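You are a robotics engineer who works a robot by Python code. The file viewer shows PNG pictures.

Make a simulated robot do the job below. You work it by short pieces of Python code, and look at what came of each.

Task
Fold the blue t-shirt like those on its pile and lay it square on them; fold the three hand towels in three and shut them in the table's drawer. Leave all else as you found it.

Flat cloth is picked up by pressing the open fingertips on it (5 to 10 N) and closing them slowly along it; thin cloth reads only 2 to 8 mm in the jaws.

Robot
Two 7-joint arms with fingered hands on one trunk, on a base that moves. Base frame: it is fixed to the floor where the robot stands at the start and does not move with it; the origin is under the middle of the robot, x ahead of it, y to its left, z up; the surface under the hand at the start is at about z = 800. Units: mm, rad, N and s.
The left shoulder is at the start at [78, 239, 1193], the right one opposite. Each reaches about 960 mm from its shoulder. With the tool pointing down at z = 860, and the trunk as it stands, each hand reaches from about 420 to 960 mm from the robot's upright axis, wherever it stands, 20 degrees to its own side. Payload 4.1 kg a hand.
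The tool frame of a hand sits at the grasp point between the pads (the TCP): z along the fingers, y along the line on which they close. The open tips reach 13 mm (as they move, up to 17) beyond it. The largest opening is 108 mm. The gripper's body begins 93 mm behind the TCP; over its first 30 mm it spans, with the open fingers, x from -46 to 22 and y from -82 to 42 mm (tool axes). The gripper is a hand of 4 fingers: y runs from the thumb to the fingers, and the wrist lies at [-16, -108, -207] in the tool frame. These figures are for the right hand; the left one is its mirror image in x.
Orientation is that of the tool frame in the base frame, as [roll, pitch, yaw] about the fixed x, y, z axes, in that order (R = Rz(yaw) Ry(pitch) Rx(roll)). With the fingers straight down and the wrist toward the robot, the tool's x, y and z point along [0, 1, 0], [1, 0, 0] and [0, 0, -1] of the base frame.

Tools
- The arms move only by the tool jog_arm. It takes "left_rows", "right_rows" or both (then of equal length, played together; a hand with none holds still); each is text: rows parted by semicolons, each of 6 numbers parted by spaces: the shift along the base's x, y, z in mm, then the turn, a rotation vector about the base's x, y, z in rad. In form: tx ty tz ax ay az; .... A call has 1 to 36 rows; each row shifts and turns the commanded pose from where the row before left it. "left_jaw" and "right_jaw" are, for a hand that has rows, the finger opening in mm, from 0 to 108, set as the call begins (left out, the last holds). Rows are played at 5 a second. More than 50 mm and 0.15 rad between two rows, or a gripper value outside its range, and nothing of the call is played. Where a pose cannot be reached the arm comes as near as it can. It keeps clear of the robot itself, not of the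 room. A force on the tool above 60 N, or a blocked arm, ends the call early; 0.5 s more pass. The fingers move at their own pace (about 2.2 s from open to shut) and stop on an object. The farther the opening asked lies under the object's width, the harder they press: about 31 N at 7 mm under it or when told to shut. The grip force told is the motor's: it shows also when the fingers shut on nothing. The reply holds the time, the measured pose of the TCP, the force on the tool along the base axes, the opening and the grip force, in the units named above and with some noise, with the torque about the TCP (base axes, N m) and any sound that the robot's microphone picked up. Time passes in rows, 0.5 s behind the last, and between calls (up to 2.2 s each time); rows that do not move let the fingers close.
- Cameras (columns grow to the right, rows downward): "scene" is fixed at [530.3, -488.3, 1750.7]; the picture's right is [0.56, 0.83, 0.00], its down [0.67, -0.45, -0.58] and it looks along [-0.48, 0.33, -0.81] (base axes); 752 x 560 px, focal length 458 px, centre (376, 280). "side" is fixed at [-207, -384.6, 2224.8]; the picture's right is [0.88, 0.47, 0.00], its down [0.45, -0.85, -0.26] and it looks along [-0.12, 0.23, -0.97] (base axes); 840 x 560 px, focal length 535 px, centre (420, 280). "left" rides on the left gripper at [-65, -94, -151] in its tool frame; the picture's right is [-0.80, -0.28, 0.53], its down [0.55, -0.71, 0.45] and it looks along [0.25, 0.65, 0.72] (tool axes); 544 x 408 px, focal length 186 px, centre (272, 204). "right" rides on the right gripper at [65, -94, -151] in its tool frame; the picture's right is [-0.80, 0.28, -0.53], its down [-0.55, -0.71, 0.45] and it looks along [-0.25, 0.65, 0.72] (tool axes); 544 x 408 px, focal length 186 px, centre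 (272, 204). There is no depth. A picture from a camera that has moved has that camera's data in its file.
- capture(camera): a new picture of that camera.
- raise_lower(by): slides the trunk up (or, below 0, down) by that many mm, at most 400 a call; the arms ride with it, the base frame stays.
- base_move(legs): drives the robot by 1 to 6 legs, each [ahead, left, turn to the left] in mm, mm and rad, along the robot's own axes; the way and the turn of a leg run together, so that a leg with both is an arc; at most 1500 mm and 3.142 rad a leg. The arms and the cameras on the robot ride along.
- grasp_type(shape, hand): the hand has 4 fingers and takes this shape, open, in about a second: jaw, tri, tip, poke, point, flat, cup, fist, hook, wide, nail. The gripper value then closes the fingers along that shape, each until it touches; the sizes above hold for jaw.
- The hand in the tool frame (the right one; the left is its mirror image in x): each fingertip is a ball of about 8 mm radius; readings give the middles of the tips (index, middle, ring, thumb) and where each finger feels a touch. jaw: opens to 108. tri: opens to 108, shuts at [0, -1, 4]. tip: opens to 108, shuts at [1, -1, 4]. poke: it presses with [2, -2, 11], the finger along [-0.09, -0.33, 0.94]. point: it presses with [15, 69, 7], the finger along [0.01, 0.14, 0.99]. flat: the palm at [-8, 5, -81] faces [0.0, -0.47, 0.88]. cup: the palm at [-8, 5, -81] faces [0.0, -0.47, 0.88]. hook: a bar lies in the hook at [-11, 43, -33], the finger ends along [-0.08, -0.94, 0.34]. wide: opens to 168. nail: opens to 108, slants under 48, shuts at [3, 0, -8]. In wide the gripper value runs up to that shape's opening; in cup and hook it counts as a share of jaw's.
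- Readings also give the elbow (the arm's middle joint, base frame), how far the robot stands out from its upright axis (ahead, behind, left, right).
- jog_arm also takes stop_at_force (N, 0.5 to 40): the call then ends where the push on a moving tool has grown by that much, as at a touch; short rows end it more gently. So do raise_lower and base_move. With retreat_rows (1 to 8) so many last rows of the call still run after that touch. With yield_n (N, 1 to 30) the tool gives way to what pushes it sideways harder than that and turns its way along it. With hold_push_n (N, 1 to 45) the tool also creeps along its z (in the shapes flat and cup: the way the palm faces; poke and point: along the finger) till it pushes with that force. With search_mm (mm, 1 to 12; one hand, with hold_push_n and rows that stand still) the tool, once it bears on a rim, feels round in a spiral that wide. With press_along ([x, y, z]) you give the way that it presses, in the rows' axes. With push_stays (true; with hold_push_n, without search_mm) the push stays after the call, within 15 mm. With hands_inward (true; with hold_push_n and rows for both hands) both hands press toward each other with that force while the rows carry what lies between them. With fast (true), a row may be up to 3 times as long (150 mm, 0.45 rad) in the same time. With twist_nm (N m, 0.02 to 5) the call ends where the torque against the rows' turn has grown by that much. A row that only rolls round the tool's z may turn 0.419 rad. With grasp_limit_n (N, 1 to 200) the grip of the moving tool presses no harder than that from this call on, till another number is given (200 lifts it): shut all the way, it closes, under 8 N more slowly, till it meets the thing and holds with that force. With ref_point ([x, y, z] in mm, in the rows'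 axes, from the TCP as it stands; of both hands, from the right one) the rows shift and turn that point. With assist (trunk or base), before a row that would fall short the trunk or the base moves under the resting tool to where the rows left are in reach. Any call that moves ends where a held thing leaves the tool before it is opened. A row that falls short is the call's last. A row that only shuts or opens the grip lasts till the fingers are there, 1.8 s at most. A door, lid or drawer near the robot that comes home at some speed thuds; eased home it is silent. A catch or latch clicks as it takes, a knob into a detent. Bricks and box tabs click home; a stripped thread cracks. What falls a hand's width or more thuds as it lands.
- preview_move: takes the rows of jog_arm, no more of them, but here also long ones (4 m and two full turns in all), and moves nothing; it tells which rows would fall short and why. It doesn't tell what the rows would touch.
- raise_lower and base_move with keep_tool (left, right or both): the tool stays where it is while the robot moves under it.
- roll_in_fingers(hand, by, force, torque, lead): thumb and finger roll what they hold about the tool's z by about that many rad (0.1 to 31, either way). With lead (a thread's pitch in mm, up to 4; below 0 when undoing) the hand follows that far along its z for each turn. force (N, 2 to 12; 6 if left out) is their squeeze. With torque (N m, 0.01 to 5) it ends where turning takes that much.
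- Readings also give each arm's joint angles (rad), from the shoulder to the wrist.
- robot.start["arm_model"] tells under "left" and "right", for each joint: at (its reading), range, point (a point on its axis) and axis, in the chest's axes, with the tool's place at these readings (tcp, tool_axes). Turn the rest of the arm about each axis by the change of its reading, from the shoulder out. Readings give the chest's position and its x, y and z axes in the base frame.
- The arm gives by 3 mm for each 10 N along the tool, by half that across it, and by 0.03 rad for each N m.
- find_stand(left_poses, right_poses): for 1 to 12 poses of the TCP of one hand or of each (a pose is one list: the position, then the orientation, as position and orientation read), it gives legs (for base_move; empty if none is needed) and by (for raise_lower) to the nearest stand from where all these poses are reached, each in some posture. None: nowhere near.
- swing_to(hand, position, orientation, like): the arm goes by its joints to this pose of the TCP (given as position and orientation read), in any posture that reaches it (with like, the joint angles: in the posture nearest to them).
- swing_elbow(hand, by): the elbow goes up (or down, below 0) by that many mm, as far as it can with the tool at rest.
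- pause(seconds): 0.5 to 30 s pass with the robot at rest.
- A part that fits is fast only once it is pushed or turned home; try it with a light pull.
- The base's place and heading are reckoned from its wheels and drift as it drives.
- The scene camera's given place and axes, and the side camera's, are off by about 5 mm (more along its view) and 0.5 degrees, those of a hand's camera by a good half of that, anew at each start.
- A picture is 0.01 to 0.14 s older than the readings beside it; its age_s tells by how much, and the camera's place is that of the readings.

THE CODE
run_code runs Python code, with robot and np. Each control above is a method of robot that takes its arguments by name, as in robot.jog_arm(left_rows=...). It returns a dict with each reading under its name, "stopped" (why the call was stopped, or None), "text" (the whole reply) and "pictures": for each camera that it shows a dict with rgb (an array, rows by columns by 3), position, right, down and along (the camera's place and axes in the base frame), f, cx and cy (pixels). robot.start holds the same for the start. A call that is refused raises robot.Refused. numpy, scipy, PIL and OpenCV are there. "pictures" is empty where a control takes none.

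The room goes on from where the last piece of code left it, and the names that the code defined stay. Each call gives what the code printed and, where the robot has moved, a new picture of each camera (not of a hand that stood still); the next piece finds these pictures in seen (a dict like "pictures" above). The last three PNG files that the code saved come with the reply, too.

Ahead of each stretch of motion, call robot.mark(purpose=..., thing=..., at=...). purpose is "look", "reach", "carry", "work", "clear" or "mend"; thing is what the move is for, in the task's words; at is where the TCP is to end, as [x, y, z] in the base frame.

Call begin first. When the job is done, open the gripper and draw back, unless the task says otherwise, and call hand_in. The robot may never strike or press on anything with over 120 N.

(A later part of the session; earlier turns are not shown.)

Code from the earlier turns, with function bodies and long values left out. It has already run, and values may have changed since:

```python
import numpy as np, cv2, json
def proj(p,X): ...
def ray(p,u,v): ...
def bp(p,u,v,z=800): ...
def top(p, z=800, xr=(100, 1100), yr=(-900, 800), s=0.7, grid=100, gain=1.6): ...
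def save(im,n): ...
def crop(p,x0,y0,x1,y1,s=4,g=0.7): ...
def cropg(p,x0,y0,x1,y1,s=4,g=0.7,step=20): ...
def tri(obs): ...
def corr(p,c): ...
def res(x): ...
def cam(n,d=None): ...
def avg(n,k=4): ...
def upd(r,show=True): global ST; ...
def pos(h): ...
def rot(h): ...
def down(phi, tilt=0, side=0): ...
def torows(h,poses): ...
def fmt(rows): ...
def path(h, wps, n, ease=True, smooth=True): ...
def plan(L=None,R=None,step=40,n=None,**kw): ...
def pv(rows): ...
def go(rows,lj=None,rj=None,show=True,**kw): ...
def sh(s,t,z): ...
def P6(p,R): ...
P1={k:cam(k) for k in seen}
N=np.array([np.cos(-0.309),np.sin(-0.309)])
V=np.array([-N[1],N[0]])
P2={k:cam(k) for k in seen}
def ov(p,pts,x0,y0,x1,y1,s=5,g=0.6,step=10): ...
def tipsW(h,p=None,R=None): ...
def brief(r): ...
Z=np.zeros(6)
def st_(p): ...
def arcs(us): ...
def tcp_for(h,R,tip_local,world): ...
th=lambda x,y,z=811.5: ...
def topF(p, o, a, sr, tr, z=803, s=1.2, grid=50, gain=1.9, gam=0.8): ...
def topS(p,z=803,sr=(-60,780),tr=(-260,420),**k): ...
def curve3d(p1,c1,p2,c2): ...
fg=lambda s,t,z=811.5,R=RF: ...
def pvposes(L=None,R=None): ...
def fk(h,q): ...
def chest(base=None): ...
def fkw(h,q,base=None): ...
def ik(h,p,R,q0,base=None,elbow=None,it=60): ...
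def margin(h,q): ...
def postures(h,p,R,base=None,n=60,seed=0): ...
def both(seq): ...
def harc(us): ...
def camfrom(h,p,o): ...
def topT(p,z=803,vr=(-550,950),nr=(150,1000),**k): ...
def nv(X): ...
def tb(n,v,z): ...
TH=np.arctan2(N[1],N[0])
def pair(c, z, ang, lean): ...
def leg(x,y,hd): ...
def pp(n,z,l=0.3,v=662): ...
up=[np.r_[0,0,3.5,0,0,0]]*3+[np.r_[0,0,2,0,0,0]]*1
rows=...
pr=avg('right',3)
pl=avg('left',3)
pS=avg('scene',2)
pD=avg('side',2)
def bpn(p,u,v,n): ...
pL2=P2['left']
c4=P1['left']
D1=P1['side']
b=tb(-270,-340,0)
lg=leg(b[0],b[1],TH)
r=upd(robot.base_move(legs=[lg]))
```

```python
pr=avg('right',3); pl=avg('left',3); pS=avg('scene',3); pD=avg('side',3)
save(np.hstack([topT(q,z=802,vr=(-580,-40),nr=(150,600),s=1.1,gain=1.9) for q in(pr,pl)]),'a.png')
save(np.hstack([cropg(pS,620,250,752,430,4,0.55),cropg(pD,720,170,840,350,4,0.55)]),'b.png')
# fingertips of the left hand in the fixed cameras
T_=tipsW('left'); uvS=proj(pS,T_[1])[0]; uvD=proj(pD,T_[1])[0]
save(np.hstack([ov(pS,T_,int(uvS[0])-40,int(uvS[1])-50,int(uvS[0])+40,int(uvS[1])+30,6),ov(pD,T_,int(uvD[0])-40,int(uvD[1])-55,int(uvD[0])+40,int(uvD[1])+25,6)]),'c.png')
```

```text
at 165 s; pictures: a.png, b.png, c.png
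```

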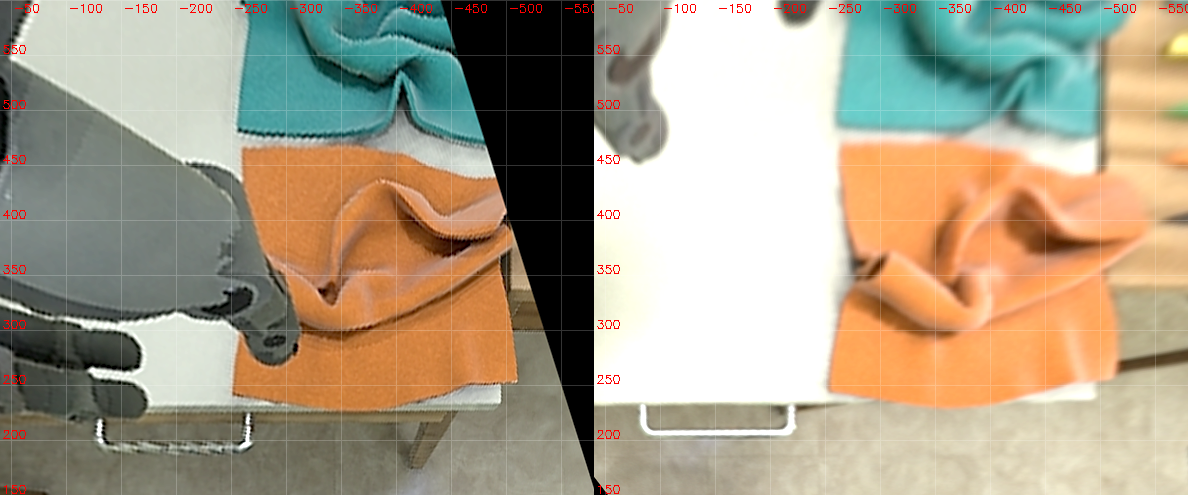

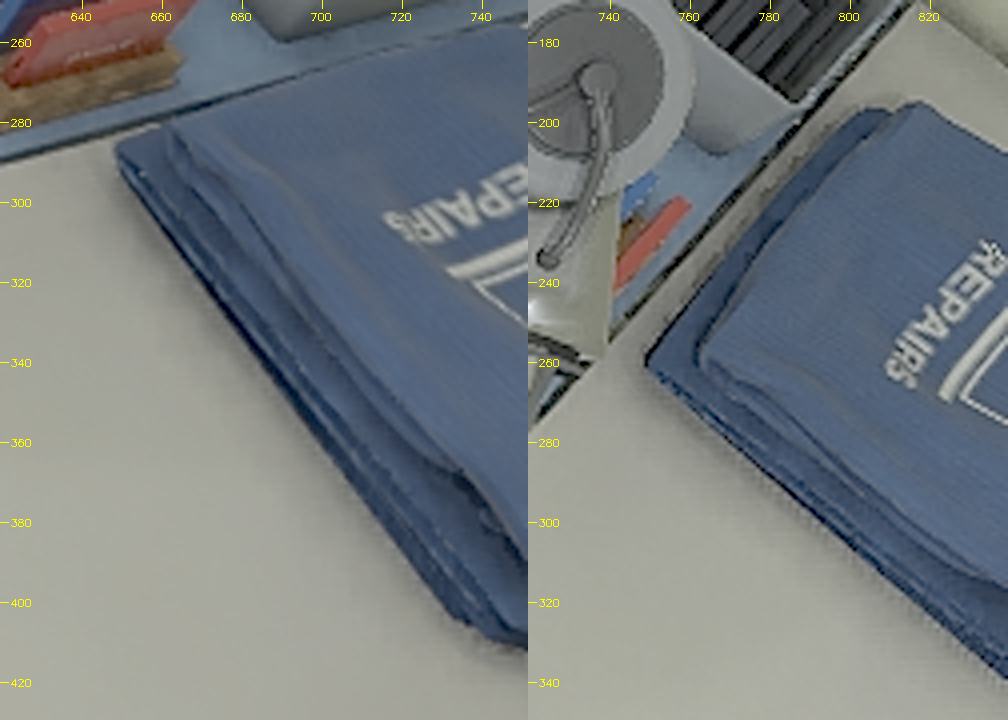

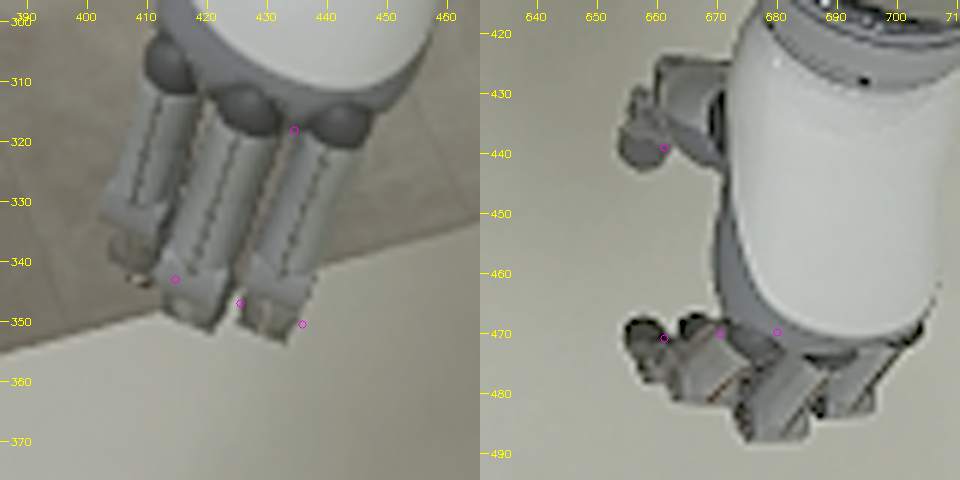

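```python
OFF=np.array([8.,9.]); EDGE=232
def fx(p): 
    q=dict(p); q['position']=np.array(p['position'])+np.r_[OFF[0]*N+OFF[1]*V,0]; return q
def fing(h,n,v,z,tilt,y=38,yaw=0):
    R=down(TH+yaw,tilt=tilt); return (tcp_for(h,R,[0,y,4],tb(n,v,z)),R)
robot.mark(purpose='reach',thing='orange hand towel, near corners',at=fing('left',272,-284,812,0.45)[0].tolist())
rows=plan(L=[fing('left',320,-200,960,0.2),fing('left',273,-284,860,0.45),fing('left',272,-284,824,0.45)],
          R=[fing('right',270,-440,965,0.0,yaw=0.8),fing('right',287,-473,860,0.4),fing('right',287,-473,824,0.42)],step=42); pv(rows)
r=go(rows,lj=60,rj=60); print(r['left_fingertips'],r['right_fingertips'])
pr=avg('right',2); pl=avg('left',2)
save(np.hstack([topT(q,z=803,vr=(-580,-180),nr=(150,450),s=1.5,gain=1.9) for q in(pr,pl)]),'a.png')
```

```text
17 rows; every row is in reach
left fingertips at the last pose, as now bent (base frame): [[163.0, -360.0, 821.0], [169.0, -342.0, 821.0], [173.0, -324.0, 824.0], [113.0, -331.0, 795.0]]
right fingertips at the last pose, as now bent (base frame): [[126.0, -528.0, 821.0], [120.0, -546.0, 821.0], [114.0, -563.0, 825.0], [68.0, -522.0, 797.0]]
 L p [138.0, -342.4, 811.7] o [2.69, -0.003, 1.263] F [-0.5, 2.3, -0.3] w 57.8 g 0.0 el [63.0, 40.0, 1028.0]
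 R p [95.0, -527.0, 812.1] o [2.724, 0.0, 1.265] F [1.0, 3.3, -2.7] w 60.2 g 0.0 el [-368.0, -666.0, 949.0]
 t 169.1 base [-349.3, -242.2, -0.312] chest z 1290.6 
[[-9.1, 36.5, 3.7], [10.6, 36.7, 3.9], [28.1, 37.2, 1.6], [3.9, -37.8, 2.5]] [[8.6, 38.1, 3.7], [-9.9, 36.2, 4.8], [-27.8, 38.5, 1.3], [-4.1, -38.3, 2.7]]
at 169 s; pictures: scene, right, left, side, a.png
```

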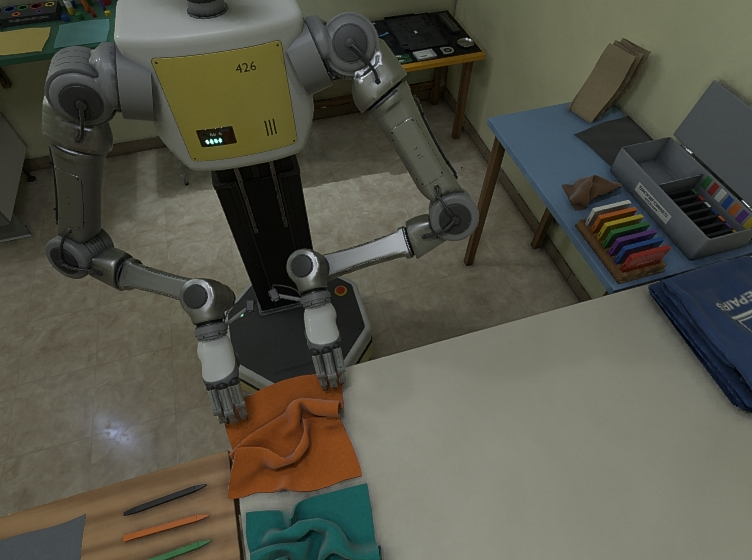

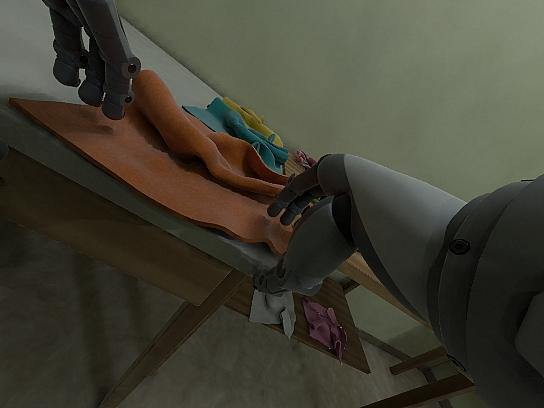

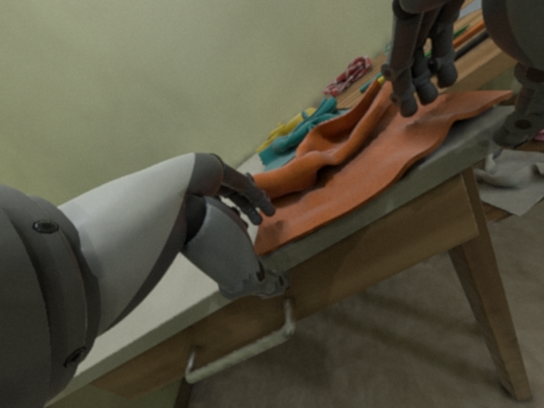

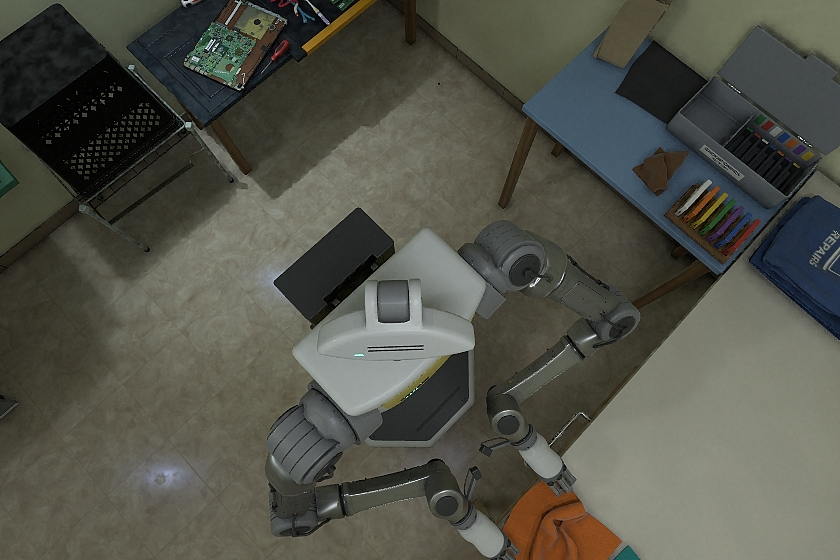

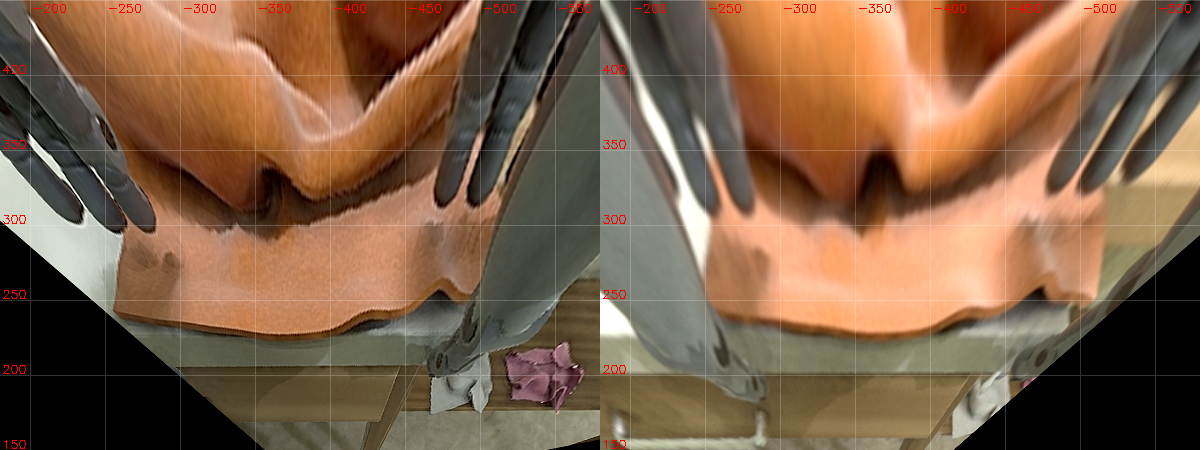

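```python
def ftip(h): 
    T_=tipsW(h); return nv((T_[0]+T_[1])/2)
dz=[np.r_[0,0,-5,0,0,0]]*3
r=go({'left':dz,'right':dz},stop_at_force=5); print(ftip('left'),ftip('right'))
zl,zr=ftip('left')[2],ftip('right')[2]
def rel(h,poses):  # rows between poses, ignoring the present offset from the first
    return [np.r_[poses[i+1][0]-poses[i][0],(poses[i+1][1]*poses[i][1].inv()).as_rotvec()] for i in range(len(poses)-1)]
K=7
Lp=[fing('left',272-38*i/K,-284,812,0.45+0.4*i/K,y=37) for i in range(K+1)]
Rp=[fing('right',287-53*i/K,-473,812,0.42+0.43*i/K,y=37) for i in range(K+1)]
r=go({'left':rel('left',Lp),'right':rel('right',Rp)},hold_push_n=4,press_along=[0,0,-1]); print(ftip('left'),ftip('right'))
pr=avg('right',2); pl=avg('left',2)
save(np.hstack([cropg(pr,40,0,400,340,2,0.5),cropg(pl,184,0,544,340,2,0.55)]),'a.png')
```

```text
L p [137.7, -342.1, 798.0] o [2.686, -0.003, 1.263] F [-0.6, -0.2, 2.9] w 58.1 g 0.1 el [58.0, 40.0, 1022.0]
 R p [93.8, -526.3, 798.7] o [2.721, 0.0, 1.264] F [-1.2, -1.2, 2.8] w 60.9 g 0.0 el [-372.0, -661.0, 947.0]
 t 170.2 base [-349.3, -242.2, -0.312] chest z 1290.8 
[ 271. -284.  811.] [ 286. -474.  811.]
 L p [109.1, -333.3, 785.8] o [2.297, 0.002, 1.263] F [-0.6, -1.7, 3.3] w 60.2 g 0.0 el [14.0, 29.0, 984.1]
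 R p [51.0, -513.7, 785.0] o [2.29, 0.003, 1.261] F [-1.1, 0.2, 1.6] w 60.9 g 0.1 el [-425.0, -646.0, 946.0]
 t 172.0 base [-349.3, -242.2, -0.312] chest z 1290.7 
[ 234. -284.  812.] [ 233. -475.  811.]
at 172 s; pictures: scene, right, left, side, a.png
```

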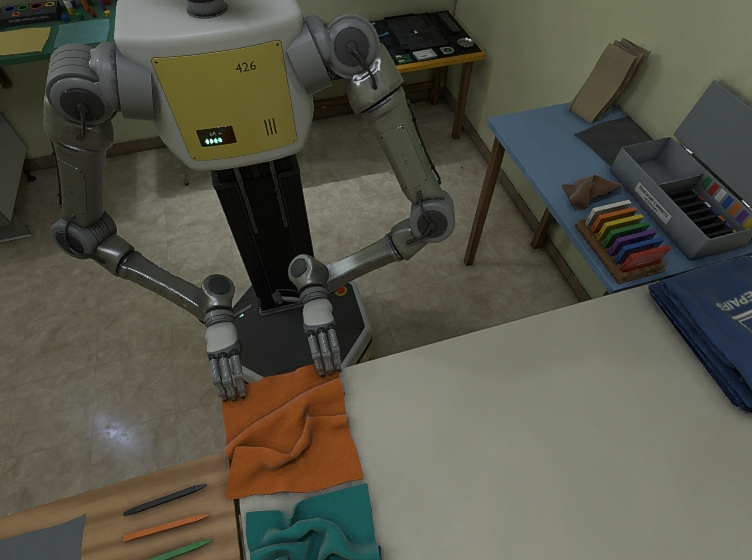

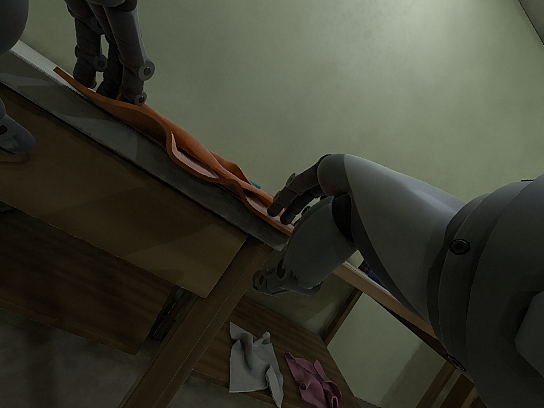

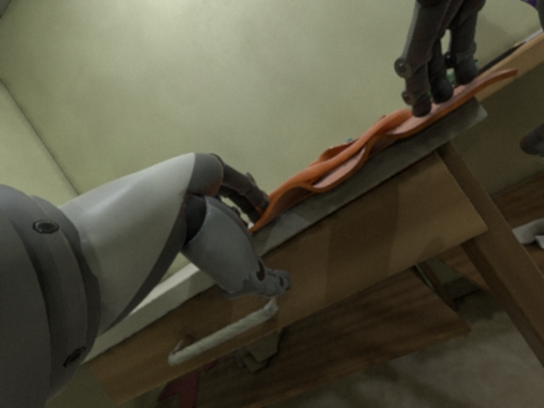

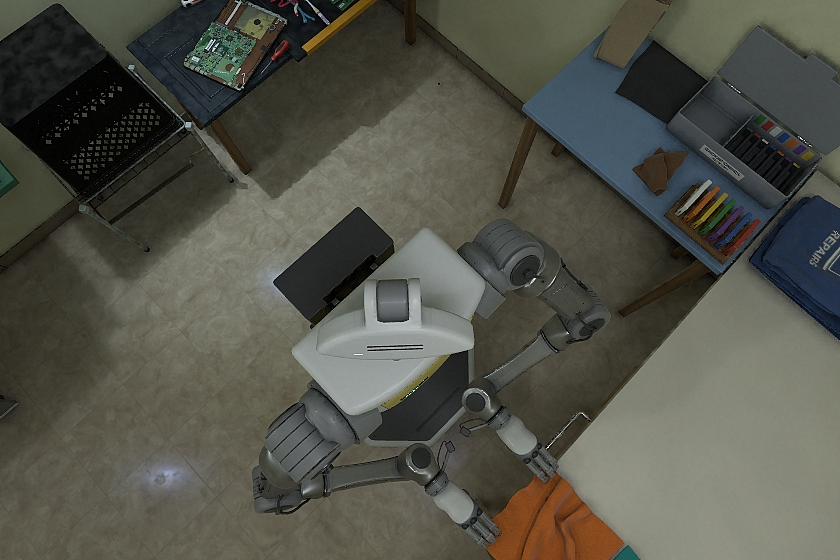

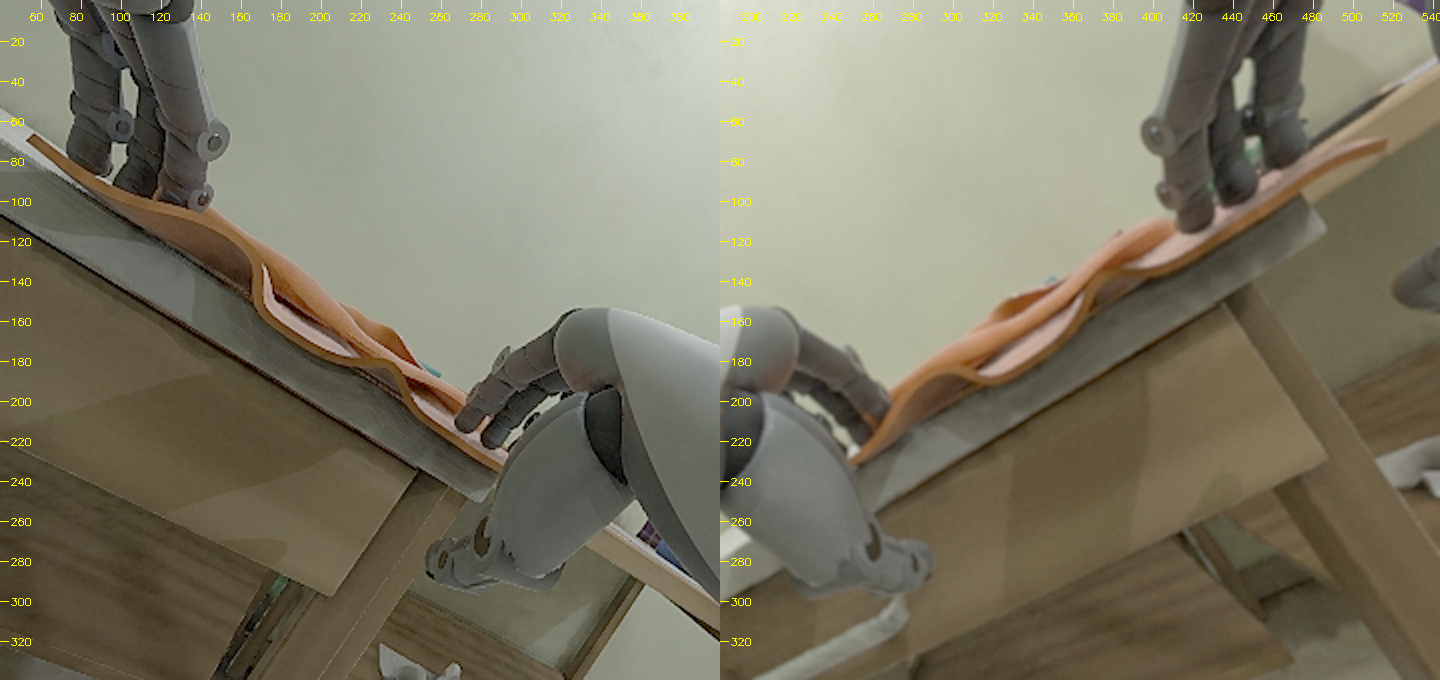

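```python
def close_at(nl,vl,nr,vr,z=817,tilt=0.85,k=8):
    rows=plan(L=[fing('left',nl,vl,z,tilt,y=8)],R=[fing('right',nr,vr,z,tilt,y=8)],n=k,ease=False)
    for h in rows: rows[h]+=[Z]*3
    return go(rows,lj=0,rj=0)
r=close_at(229,-284,229,-474); print(r['left_fingertips'],r['right_fingertips'])
pr=avg('right',2); pl=avg('left',2)
save(np.hstack([cropg(pr,40,0,400,340,2,0.5),cropg(pl,184,0,544,340,2,0.55)]),'a.png')
```

```text
L p [124.6, -338.1, 813.8] o [2.288, -0.005, 1.264] F [-1.6, -2.3, 2.9] w 0.0 g 30.8 el [30.0, 31.0, 996.0]
 R p [66.8, -518.7, 813.3] o [2.293, 0.003, 1.263] F [-1.4, 0.9, 0.8] w 0.0 g 10.8 el [-421.0, -649.0, 947.0]
 t 174.7 base [-349.3, -242.2, -0.312] chest z 1291.0 {'left_mean force': [-1.9, -2.14, 1.53], 'right_mean force': [-1.14, 1.03, 0.42]}
[[-9.0, 4.1, 5.4], [9.3, 3.3, 4.6], [28.4, 1.0, 0.6], [0.2, -12.7, 4.1]] [[9.5, 2.7, 4.3], [-9.2, 2.8, 6.0], [-28.6, 0.4, 0.7], [0.7, -13.0, 4.0]]
at 175 s; pictures: scene, right, left, side, a.png
```

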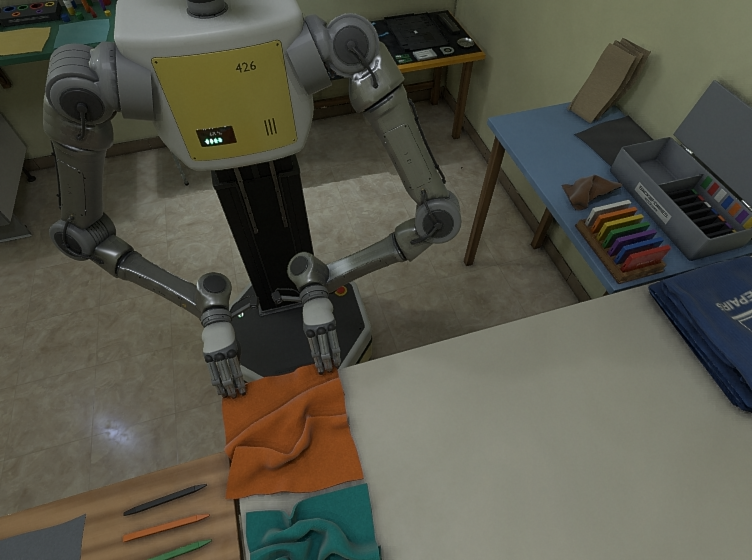

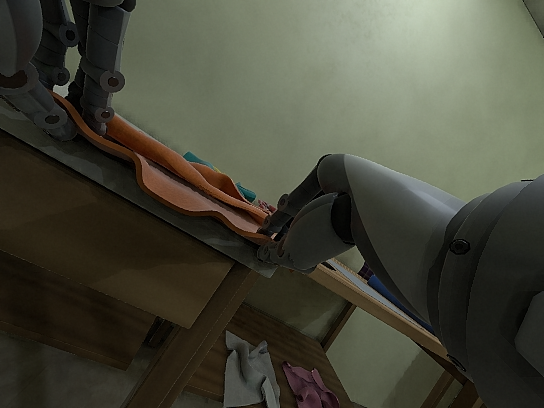

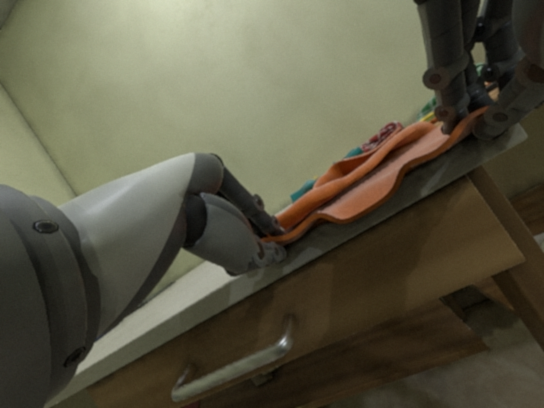

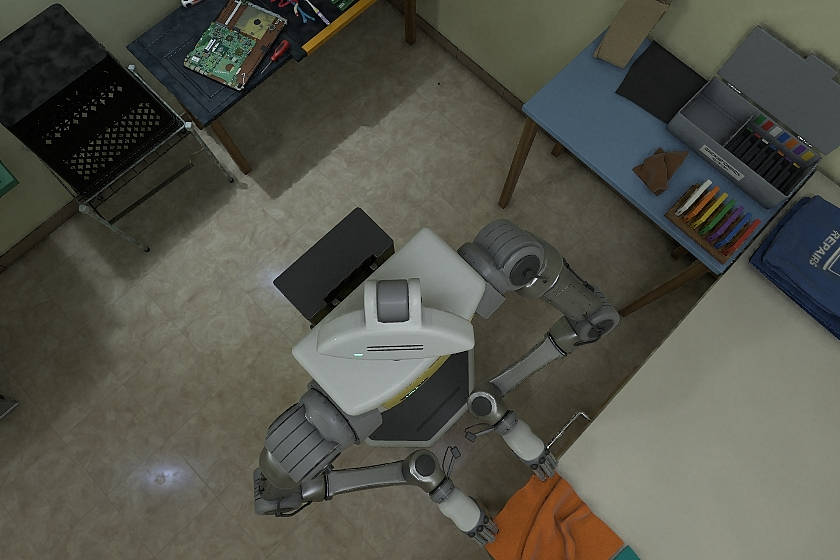

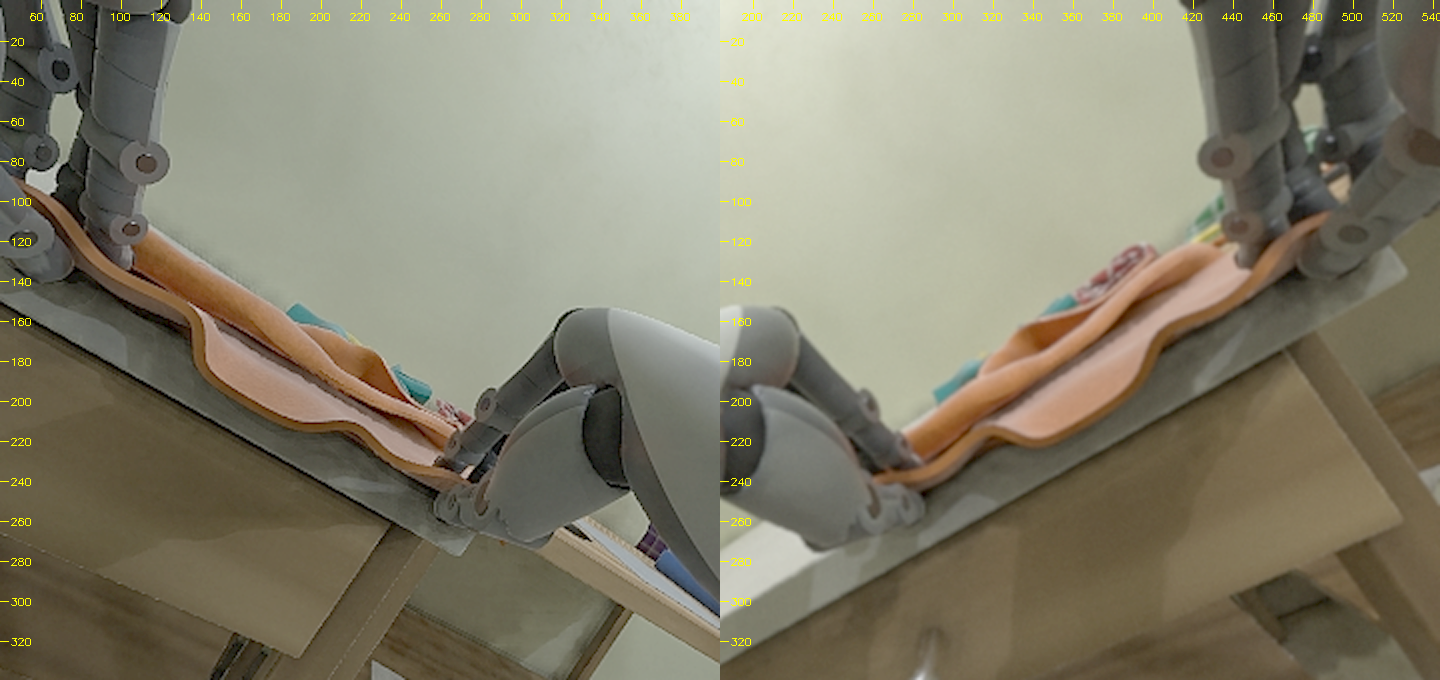

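```python
def two(n,vc,z,tilt,w):
    R=down(TH,tilt=tilt); return (tb(n,vc+w/2,z),R),(tb(n,vc-w/2,z),R)
def mv2(seq,step=36,lj=None,rj=None,prev=False,show=True,**kw):
    P=[two(*s) for s in seq]; rows=plan(L=[p[0] for p in P],R=[p[1] for p in P],step=step)
    if prev: pv(rows); return rows
    return go(rows,lj=lj,rj=rj,show=show,**kw)
robot.mark(purpose='carry',thing='orange hand towel, to a free place at the table edge',at=tb(330,319,1180).tolist())
seq=[(240,-378,900,0.7,193),(290,-368,1050,0.45,196),(330,-330,1170,0.25,197),(330,-290,1225,0.15,197)]
mv2(seq,prev=True); mv2(seq)
pr=avg('right',2); pl=avg('left',2); pS=avg('scene',2)
save(cropg(pS,200,250,500,520,3,0.6),'a.png')
```

```text
16 rows; every row is in reach
left fingertips at the last pose, as now bent (base frame): [[257.0, -292.0, 1220.0], [263.0, -278.0, 1220.0], [266.0, -256.0, 1223.0], [244.0, -279.0, 1218.0]]
right fingertips at the last pose, as now bent (base frame): [[202.0, -462.0, 1220.0], [196.0, -481.0, 1219.0], [187.0, -497.0, 1224.0], [184.0, -466.0, 1219.0]]
 L p [256.2, -282.4, 1224.1] o [2.991, 0.002, 1.258] F [-0.5, -1.3, 1.0] w 0.0 g 30.9 el [165.0, 87.0, 1275.0]
 R p [195.5, -469.8, 1225.3] o [2.991, -0.005, 1.257] F [0.2, -1.1, 0.6] w 0.0 g 31.0 el [-36.0, -722.0, 1239.0]
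 t 179.4 base [-349.3, -242.2, -0.312] chest z 1291.7
at 179 s; pictures: scene, right, left, side, a.png
```

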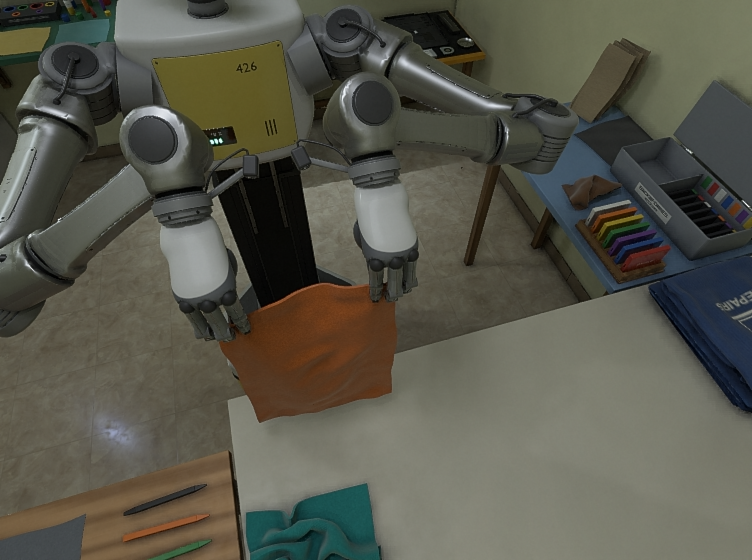

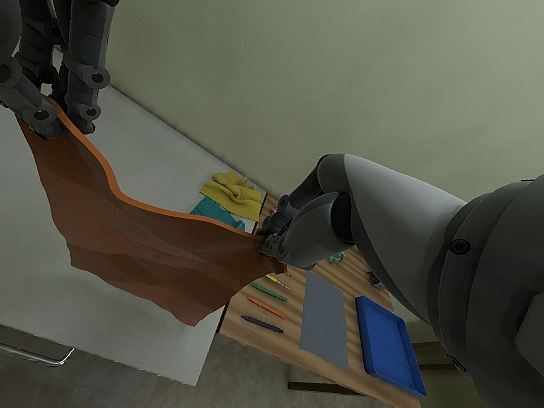

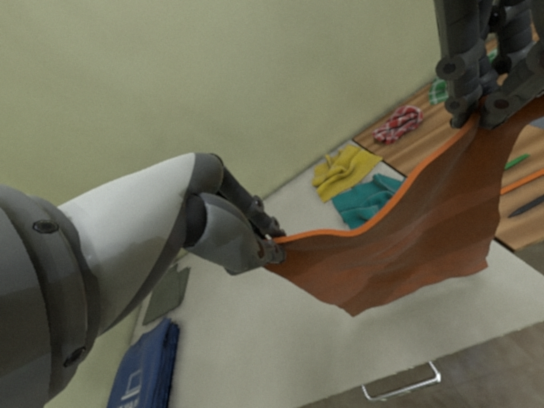

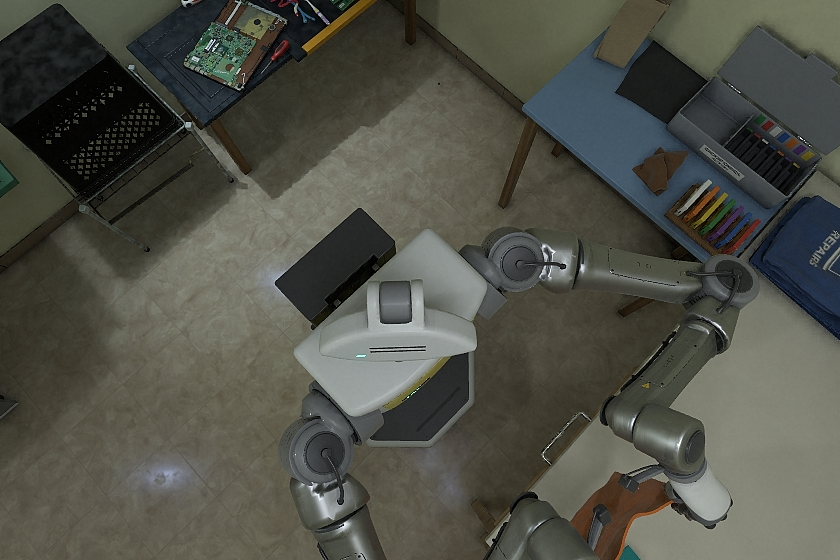

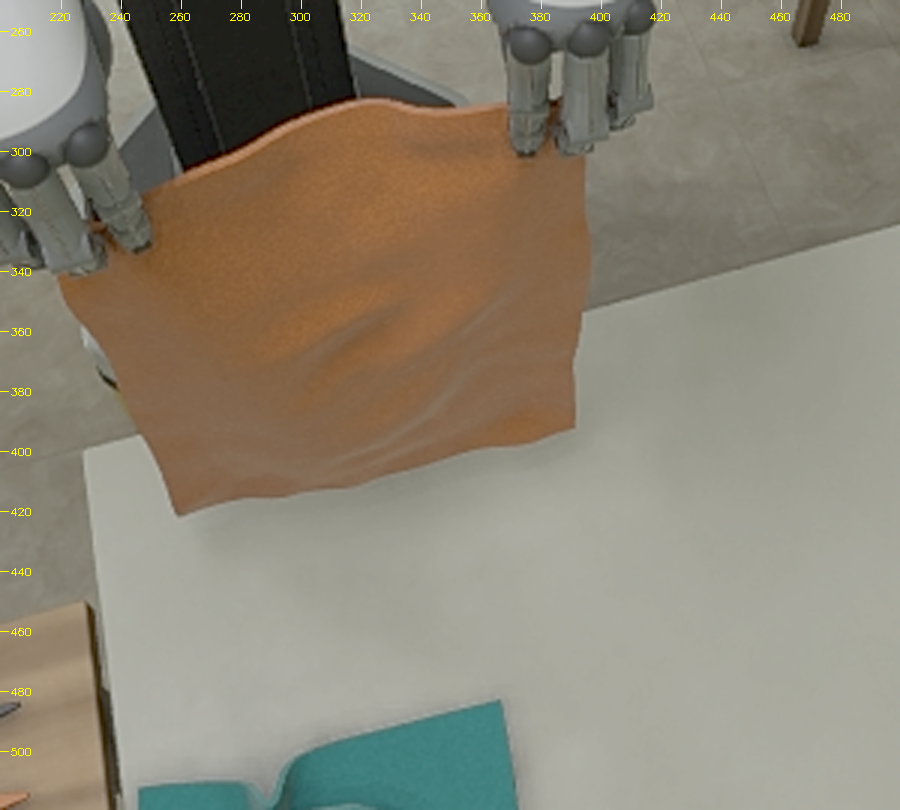

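```python
sS=fx(pS)
def T3(o): X,e=tri(o); return nv(X).tolist(),e
print('low L',T3([(sS,392,392.5),(pr,71,265),(pl,354,316)]))
print('low R',T3([(sS,259.5,422),(pr,194,326),(pl,488,266)]))
print('top mid',T3([(sS,325,283),(pr,122,196),(pl,352,233)]))
print(nv(pos('left')),nv(pos('right')))
save(np.hstack([cropg(pr,0,60,320,340,2,0.5),cropg(pl,224,60,544,340,2,0.55)]),'a.png')
```

```text
low L ([335.0, -161.0, 850.0], [np.float64(0.4), np.float64(2.5), np.float64(2.6)])
low R ([321.0, -431.0, 853.0], [np.float64(1.3), np.float64(4.3), np.float64(3.4)])
top mid ([295.0, -261.0, 1223.0], [np.float64(3.3), np.float64(6.6), np.float64(4.1)])
[ 330. -191. 1224.] [ 329. -388. 1225.]
at 179 s; pictures: a.png
```

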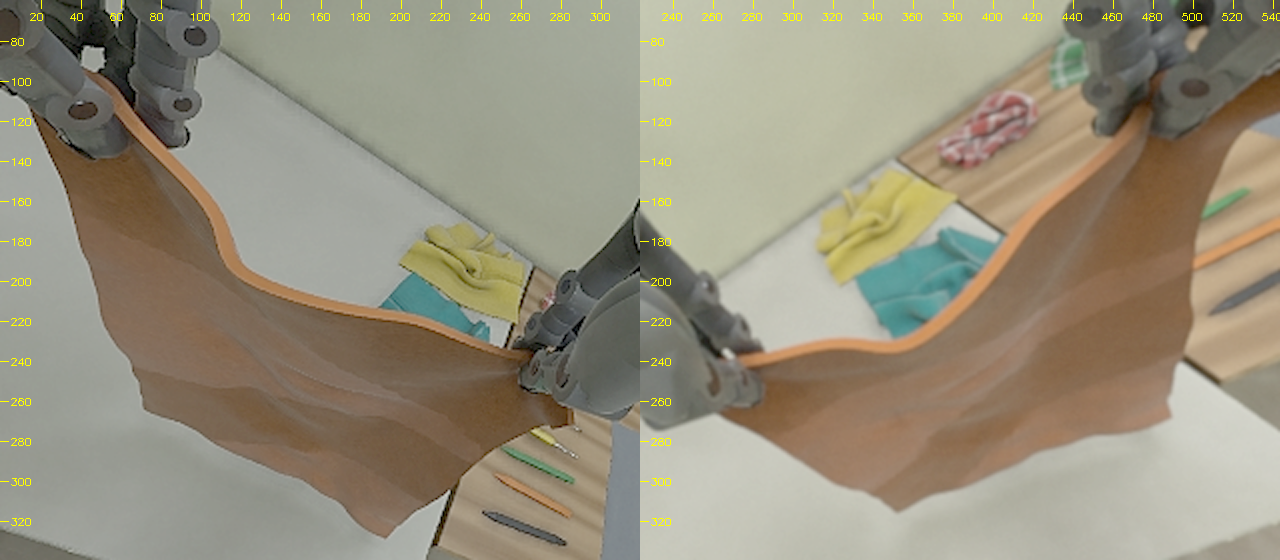

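```python
b=tb(-215,205,0); lg=leg(b[0],b[1],TH); print(lg)
r=upd(robot.base_move(legs=[lg])); print(nv(pos('left')),nv(pos('right')))
pr=avg('right',2); pl=avg('left',2)
save(np.hstack([topT(q,z=800,vr=(0,520),nr=(150,500),s=1.1,gain=1.6) for q in(pr,pl)]),'a.png')
VC=226; W=203
seq=[(290,VC,1215,0.0,W),(215,VC,1180,-0.25,W),(212,VC,1142,-0.25,W),(330,VC,1100,-0.2,W),(450,VC,1000,-0.15,W),(530,VC,895,-0.1,W),(556,VC,835,-0.1,W)]
rows=mv2(seq,prev=True)
```

```text
[43.28903401337437, 542.0189853892875, 0.0030000000000000027]
 L p [461.3, 212.7, 1224.3] o [2.991, 0.002, 1.26] F [-1.2, -1.1, -0.2] w 0.0 g 31.1 el [370.0, 582.0, 1275.0]
 R p [401.8, 25.3, 1225.0] o [2.993, -0.005, 1.259] F [0.7, -1.0, 0.1] w 0.0 g 30.8 el [170.0, -227.0, 1239.0]
 t 185.3 base [-147.5, 251.1, -0.311] chest z 1291.7 
[ 375.  343. 1224.] [ 375.  146. 1225.]
30 rows; left hand would fall short: row 5, 6, 7, 8, 10 (row 5: joint 4, 6 at its end (1 is at the shoulder); short by 7.0 mm and 0.017 rad; another posture of the arm reaches the last pose; with assist the robot looks for a place from which the rows are in reach)
right hand would fall short: row 7, 8, 10 (row 7: joint 4, 6 at its end (1 is at the shoulder); short by 20.0 mm and 0.035 rad; another posture of the arm reaches the last pose; with assist the robot looks for a place from which the rows are in reach)
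left fingertips at the last pose, as now bent (base frame): [[628.0, 134.0, 831.0], [635.0, 151.0, 829.0], [639.0, 169.0, 834.0], [617.0, 147.0, 832.0]]
right fingertips at the last pose, as now bent (base frame): [[573.0, -42.0, 831.0], [566.0, -61.0, 830.0], [559.0, -77.0, 834.0], [561.0, -48.0, 833.0]]
at 186 s; pictures: scene, right, left, side, a.png
```

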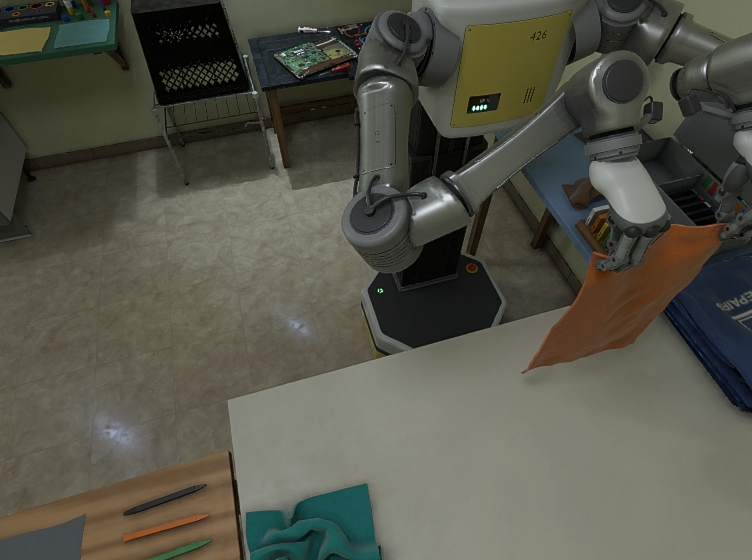

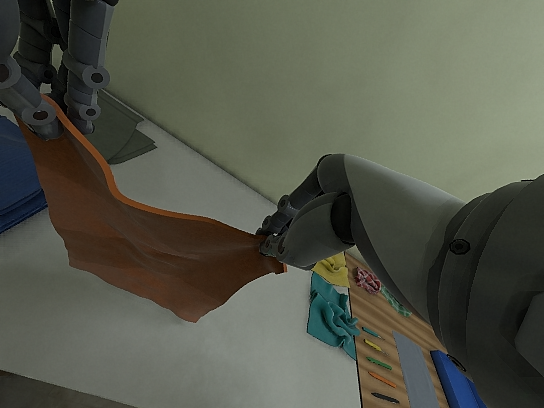

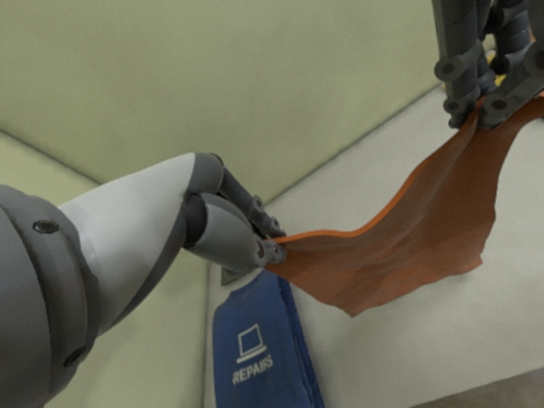

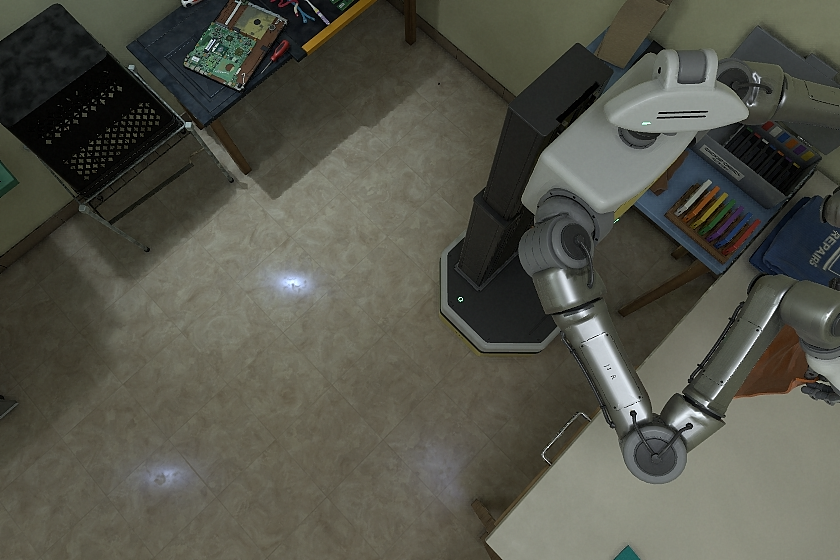

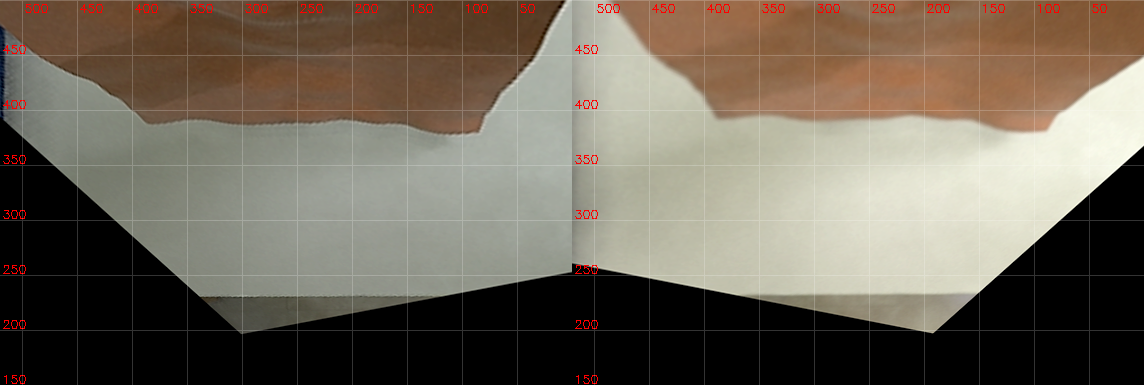

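```python
for tl in(-0.45,-0.35,-0.1,0.1):
  for vc in(205,215):
    seq=[(290,vc,1200,tl*0.6,W),(222,vc,1175,tl,W),(216,vc,1145,tl,W),(330,vc,1100,tl*0.7,W),(450,vc,1000,-0.1,W),(556,vc,835,0,W)]
    P=[two(*s) for s in seq]; rows=plan(L=[p[0] for p in P],R=[p[1] for p in P],step=36)
    t=robot.preview_move(**{h+'_rows':fmt(v) for h,v in rows.items()})['text']; print(tl,vc,[l[:150] for l in t.split('\n') if 'fingertips' not in l])
```

```text
-0.45 205 ['every row is in reach']
-0.45 215 ['every row is in reach']
-0.35 205 ['left hand would fall short: row 10, 11 (row 10: joint 4, 6 at its end (1 is at the shoulder); short by 20.0 mm and 0.017 rad; another posture of the a', 'right hand would fall short: row 10, 11 (row 10: joint 4, 6 at its end (1 is at the shoulder); short by 10.0 mm and 0.0 rad; another posture of the ar']
-0.35 215 ['left hand would fall short: row 10, 11 (row 10: joint 4, 6 at its end (1 is at the shoulder); short by 24.0 mm and 0.017 rad; another posture of the a', 'right hand would fall short: row 11 (row 11: joint 4, 6 at its end (1 is at the shoulder); short by 10.0 mm and 0.017 rad; another posture of the arm ']
-0.1 205 ['left hand would fall short: row 6, 7, 8, 9 (row 6: joint 4, 6 at its end (1 is at the shoulder); short by 6.0 mm and 0.0 rad; another posture of the a', 'right hand would fall short: row 7, 8, 9, 10 (row 7: joint 4, 6 at its end (1 is at the shoulder); short by 26.0 mm and 0.017 rad; another posture of ']
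-0.1 215 ['left hand would fall short: row 6, 7, 8, 9 (row 6: joint 4, 6 at its end (1 is at the shoulder); short by 18.0 mm and 0.0 rad; another posture of the ', 'right hand would fall short: row 6, 7, 8, 9 (row 6: joint 4, 6 at its end (1 is at the shoulder); short by 4.0 mm and 0.0 rad; another posture of the ']
0.1 205 ['left hand would fall short: row 5, 6, 7, 8, 9 (row 5: joint 4, 6 at its end (1 is at the shoulder); short by 12.0 mm and 0.0 rad; another posture of t', 'right hand would fall short: row 6, 7, 8, 9 (row 6: joint 4, 6 at its end (1 is at the shoulder); short by 23.0 mm and 0.0 rad; another posture of the']
0.1 215 ['left hand would fall short: row 5, 6, 7, 8, 9 (row 5: joint 4, 6 at its end (1 is at the shoulder); short by 22.0 mm and 0.017 rad; another posture of', 'right hand would fall short: row 5, 6, 7, 8, 9 (row 5: joint 4, 6 at its end (1 is at the shoulder); short by 4.0 mm and 0.0 rad; another posture of t']
at 186 s; pictures: scene, side
```

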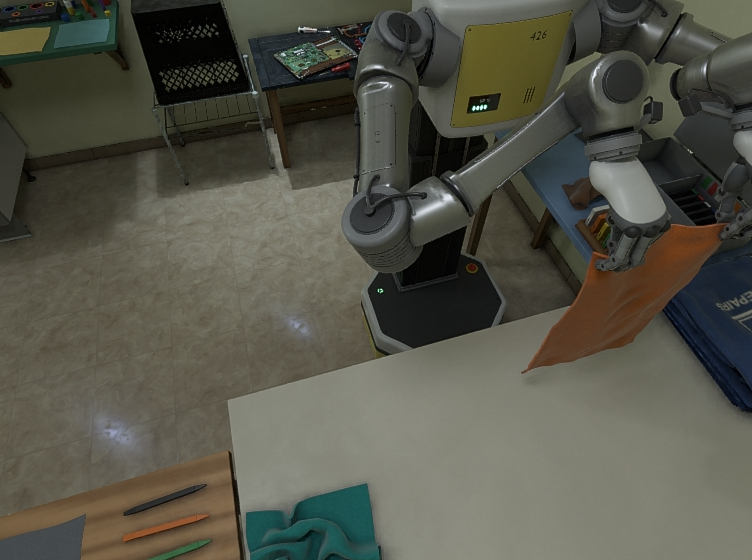

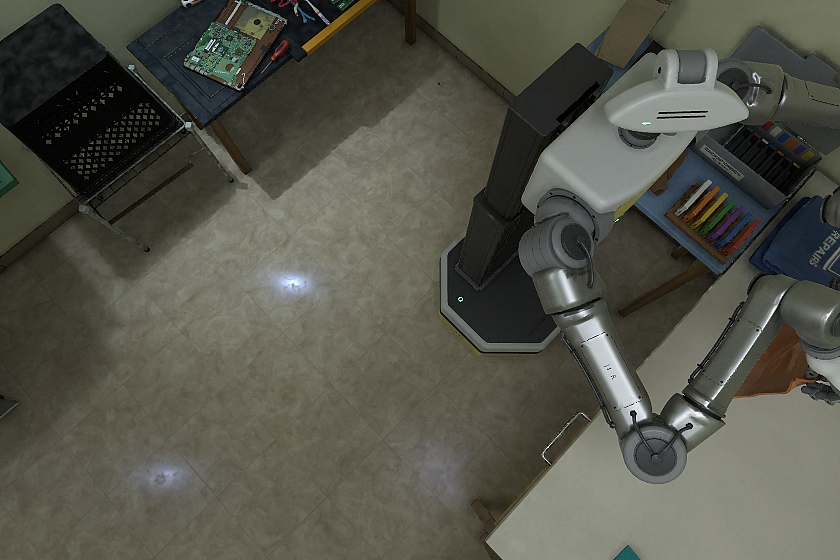

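```python
VC=220; W=203; tl=-0.48
robot.mark(purpose='carry',thing='orange hand towel, laid flat',at=tb(556,VC+W/2,835).tolist())
seq=[(290,VC,1203,tl*0.65,W),(222,VC,1185,tl,W),(216,VC,1145,tl,W),(330,VC,1100,tl*0.75,W),(450,VC,1000,-0.25,W),(525,VC,900,-0.15,W),(553,VC,836,-0.15,W)]
mv2(seq,step=33,prev=True); mv2(seq,step=33)
def views(vr,nr,z=804,s=1.2,cams=('scene','side'),name='a.png',gain=1.7):
    global pS,pD,pr,pl
    ims=[]
    for c in cams:
        p=avg(c,2)
        if c=='scene': pS=p=fx(p)
        if c=='side': pD=p=fx(p)
        if c=='right': pr=p
        if c=='left': pl=p
        ims.append(topT(p,z=z,vr=vr,nr=nr,s=s,gain=gain))
    save(np.hstack(ims),name)
views((20,420),(150,650),s=1.5)
```

```text
34 rows; every row is in reach
left fingertips at the last pose, as now bent (base frame): [[623.0, 129.0, 832.0], [630.0, 147.0, 830.0], [634.0, 165.0, 835.0], [612.0, 142.0, 834.0]]
right fingertips at the last pose, as now bent (base frame): [[568.0, -46.0, 831.0], [561.0, -65.0, 831.0], [554.0, -82.0, 835.0], [556.0, -52.0, 834.0]]
 L p [625.0, 138.1, 835.2] o [-2.988, 0.002, 1.259] F [-1.3, -0.4, -0.6] w 0.0 g 31.3 el [358.0, 448.0, 1141.0]
 R p [562.8, -55.2, 835.4] o [-2.99, -0.003, 1.263] F [0.0, -0.9, -0.2] w 0.0 g 30.8 el [174.0, -171.0, 1149.0]
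 t 193.5 base [-147.5, 251.1, -0.311] chest z 1291.8
at 194 s; pictures: scene, right, left, side, a.png
```

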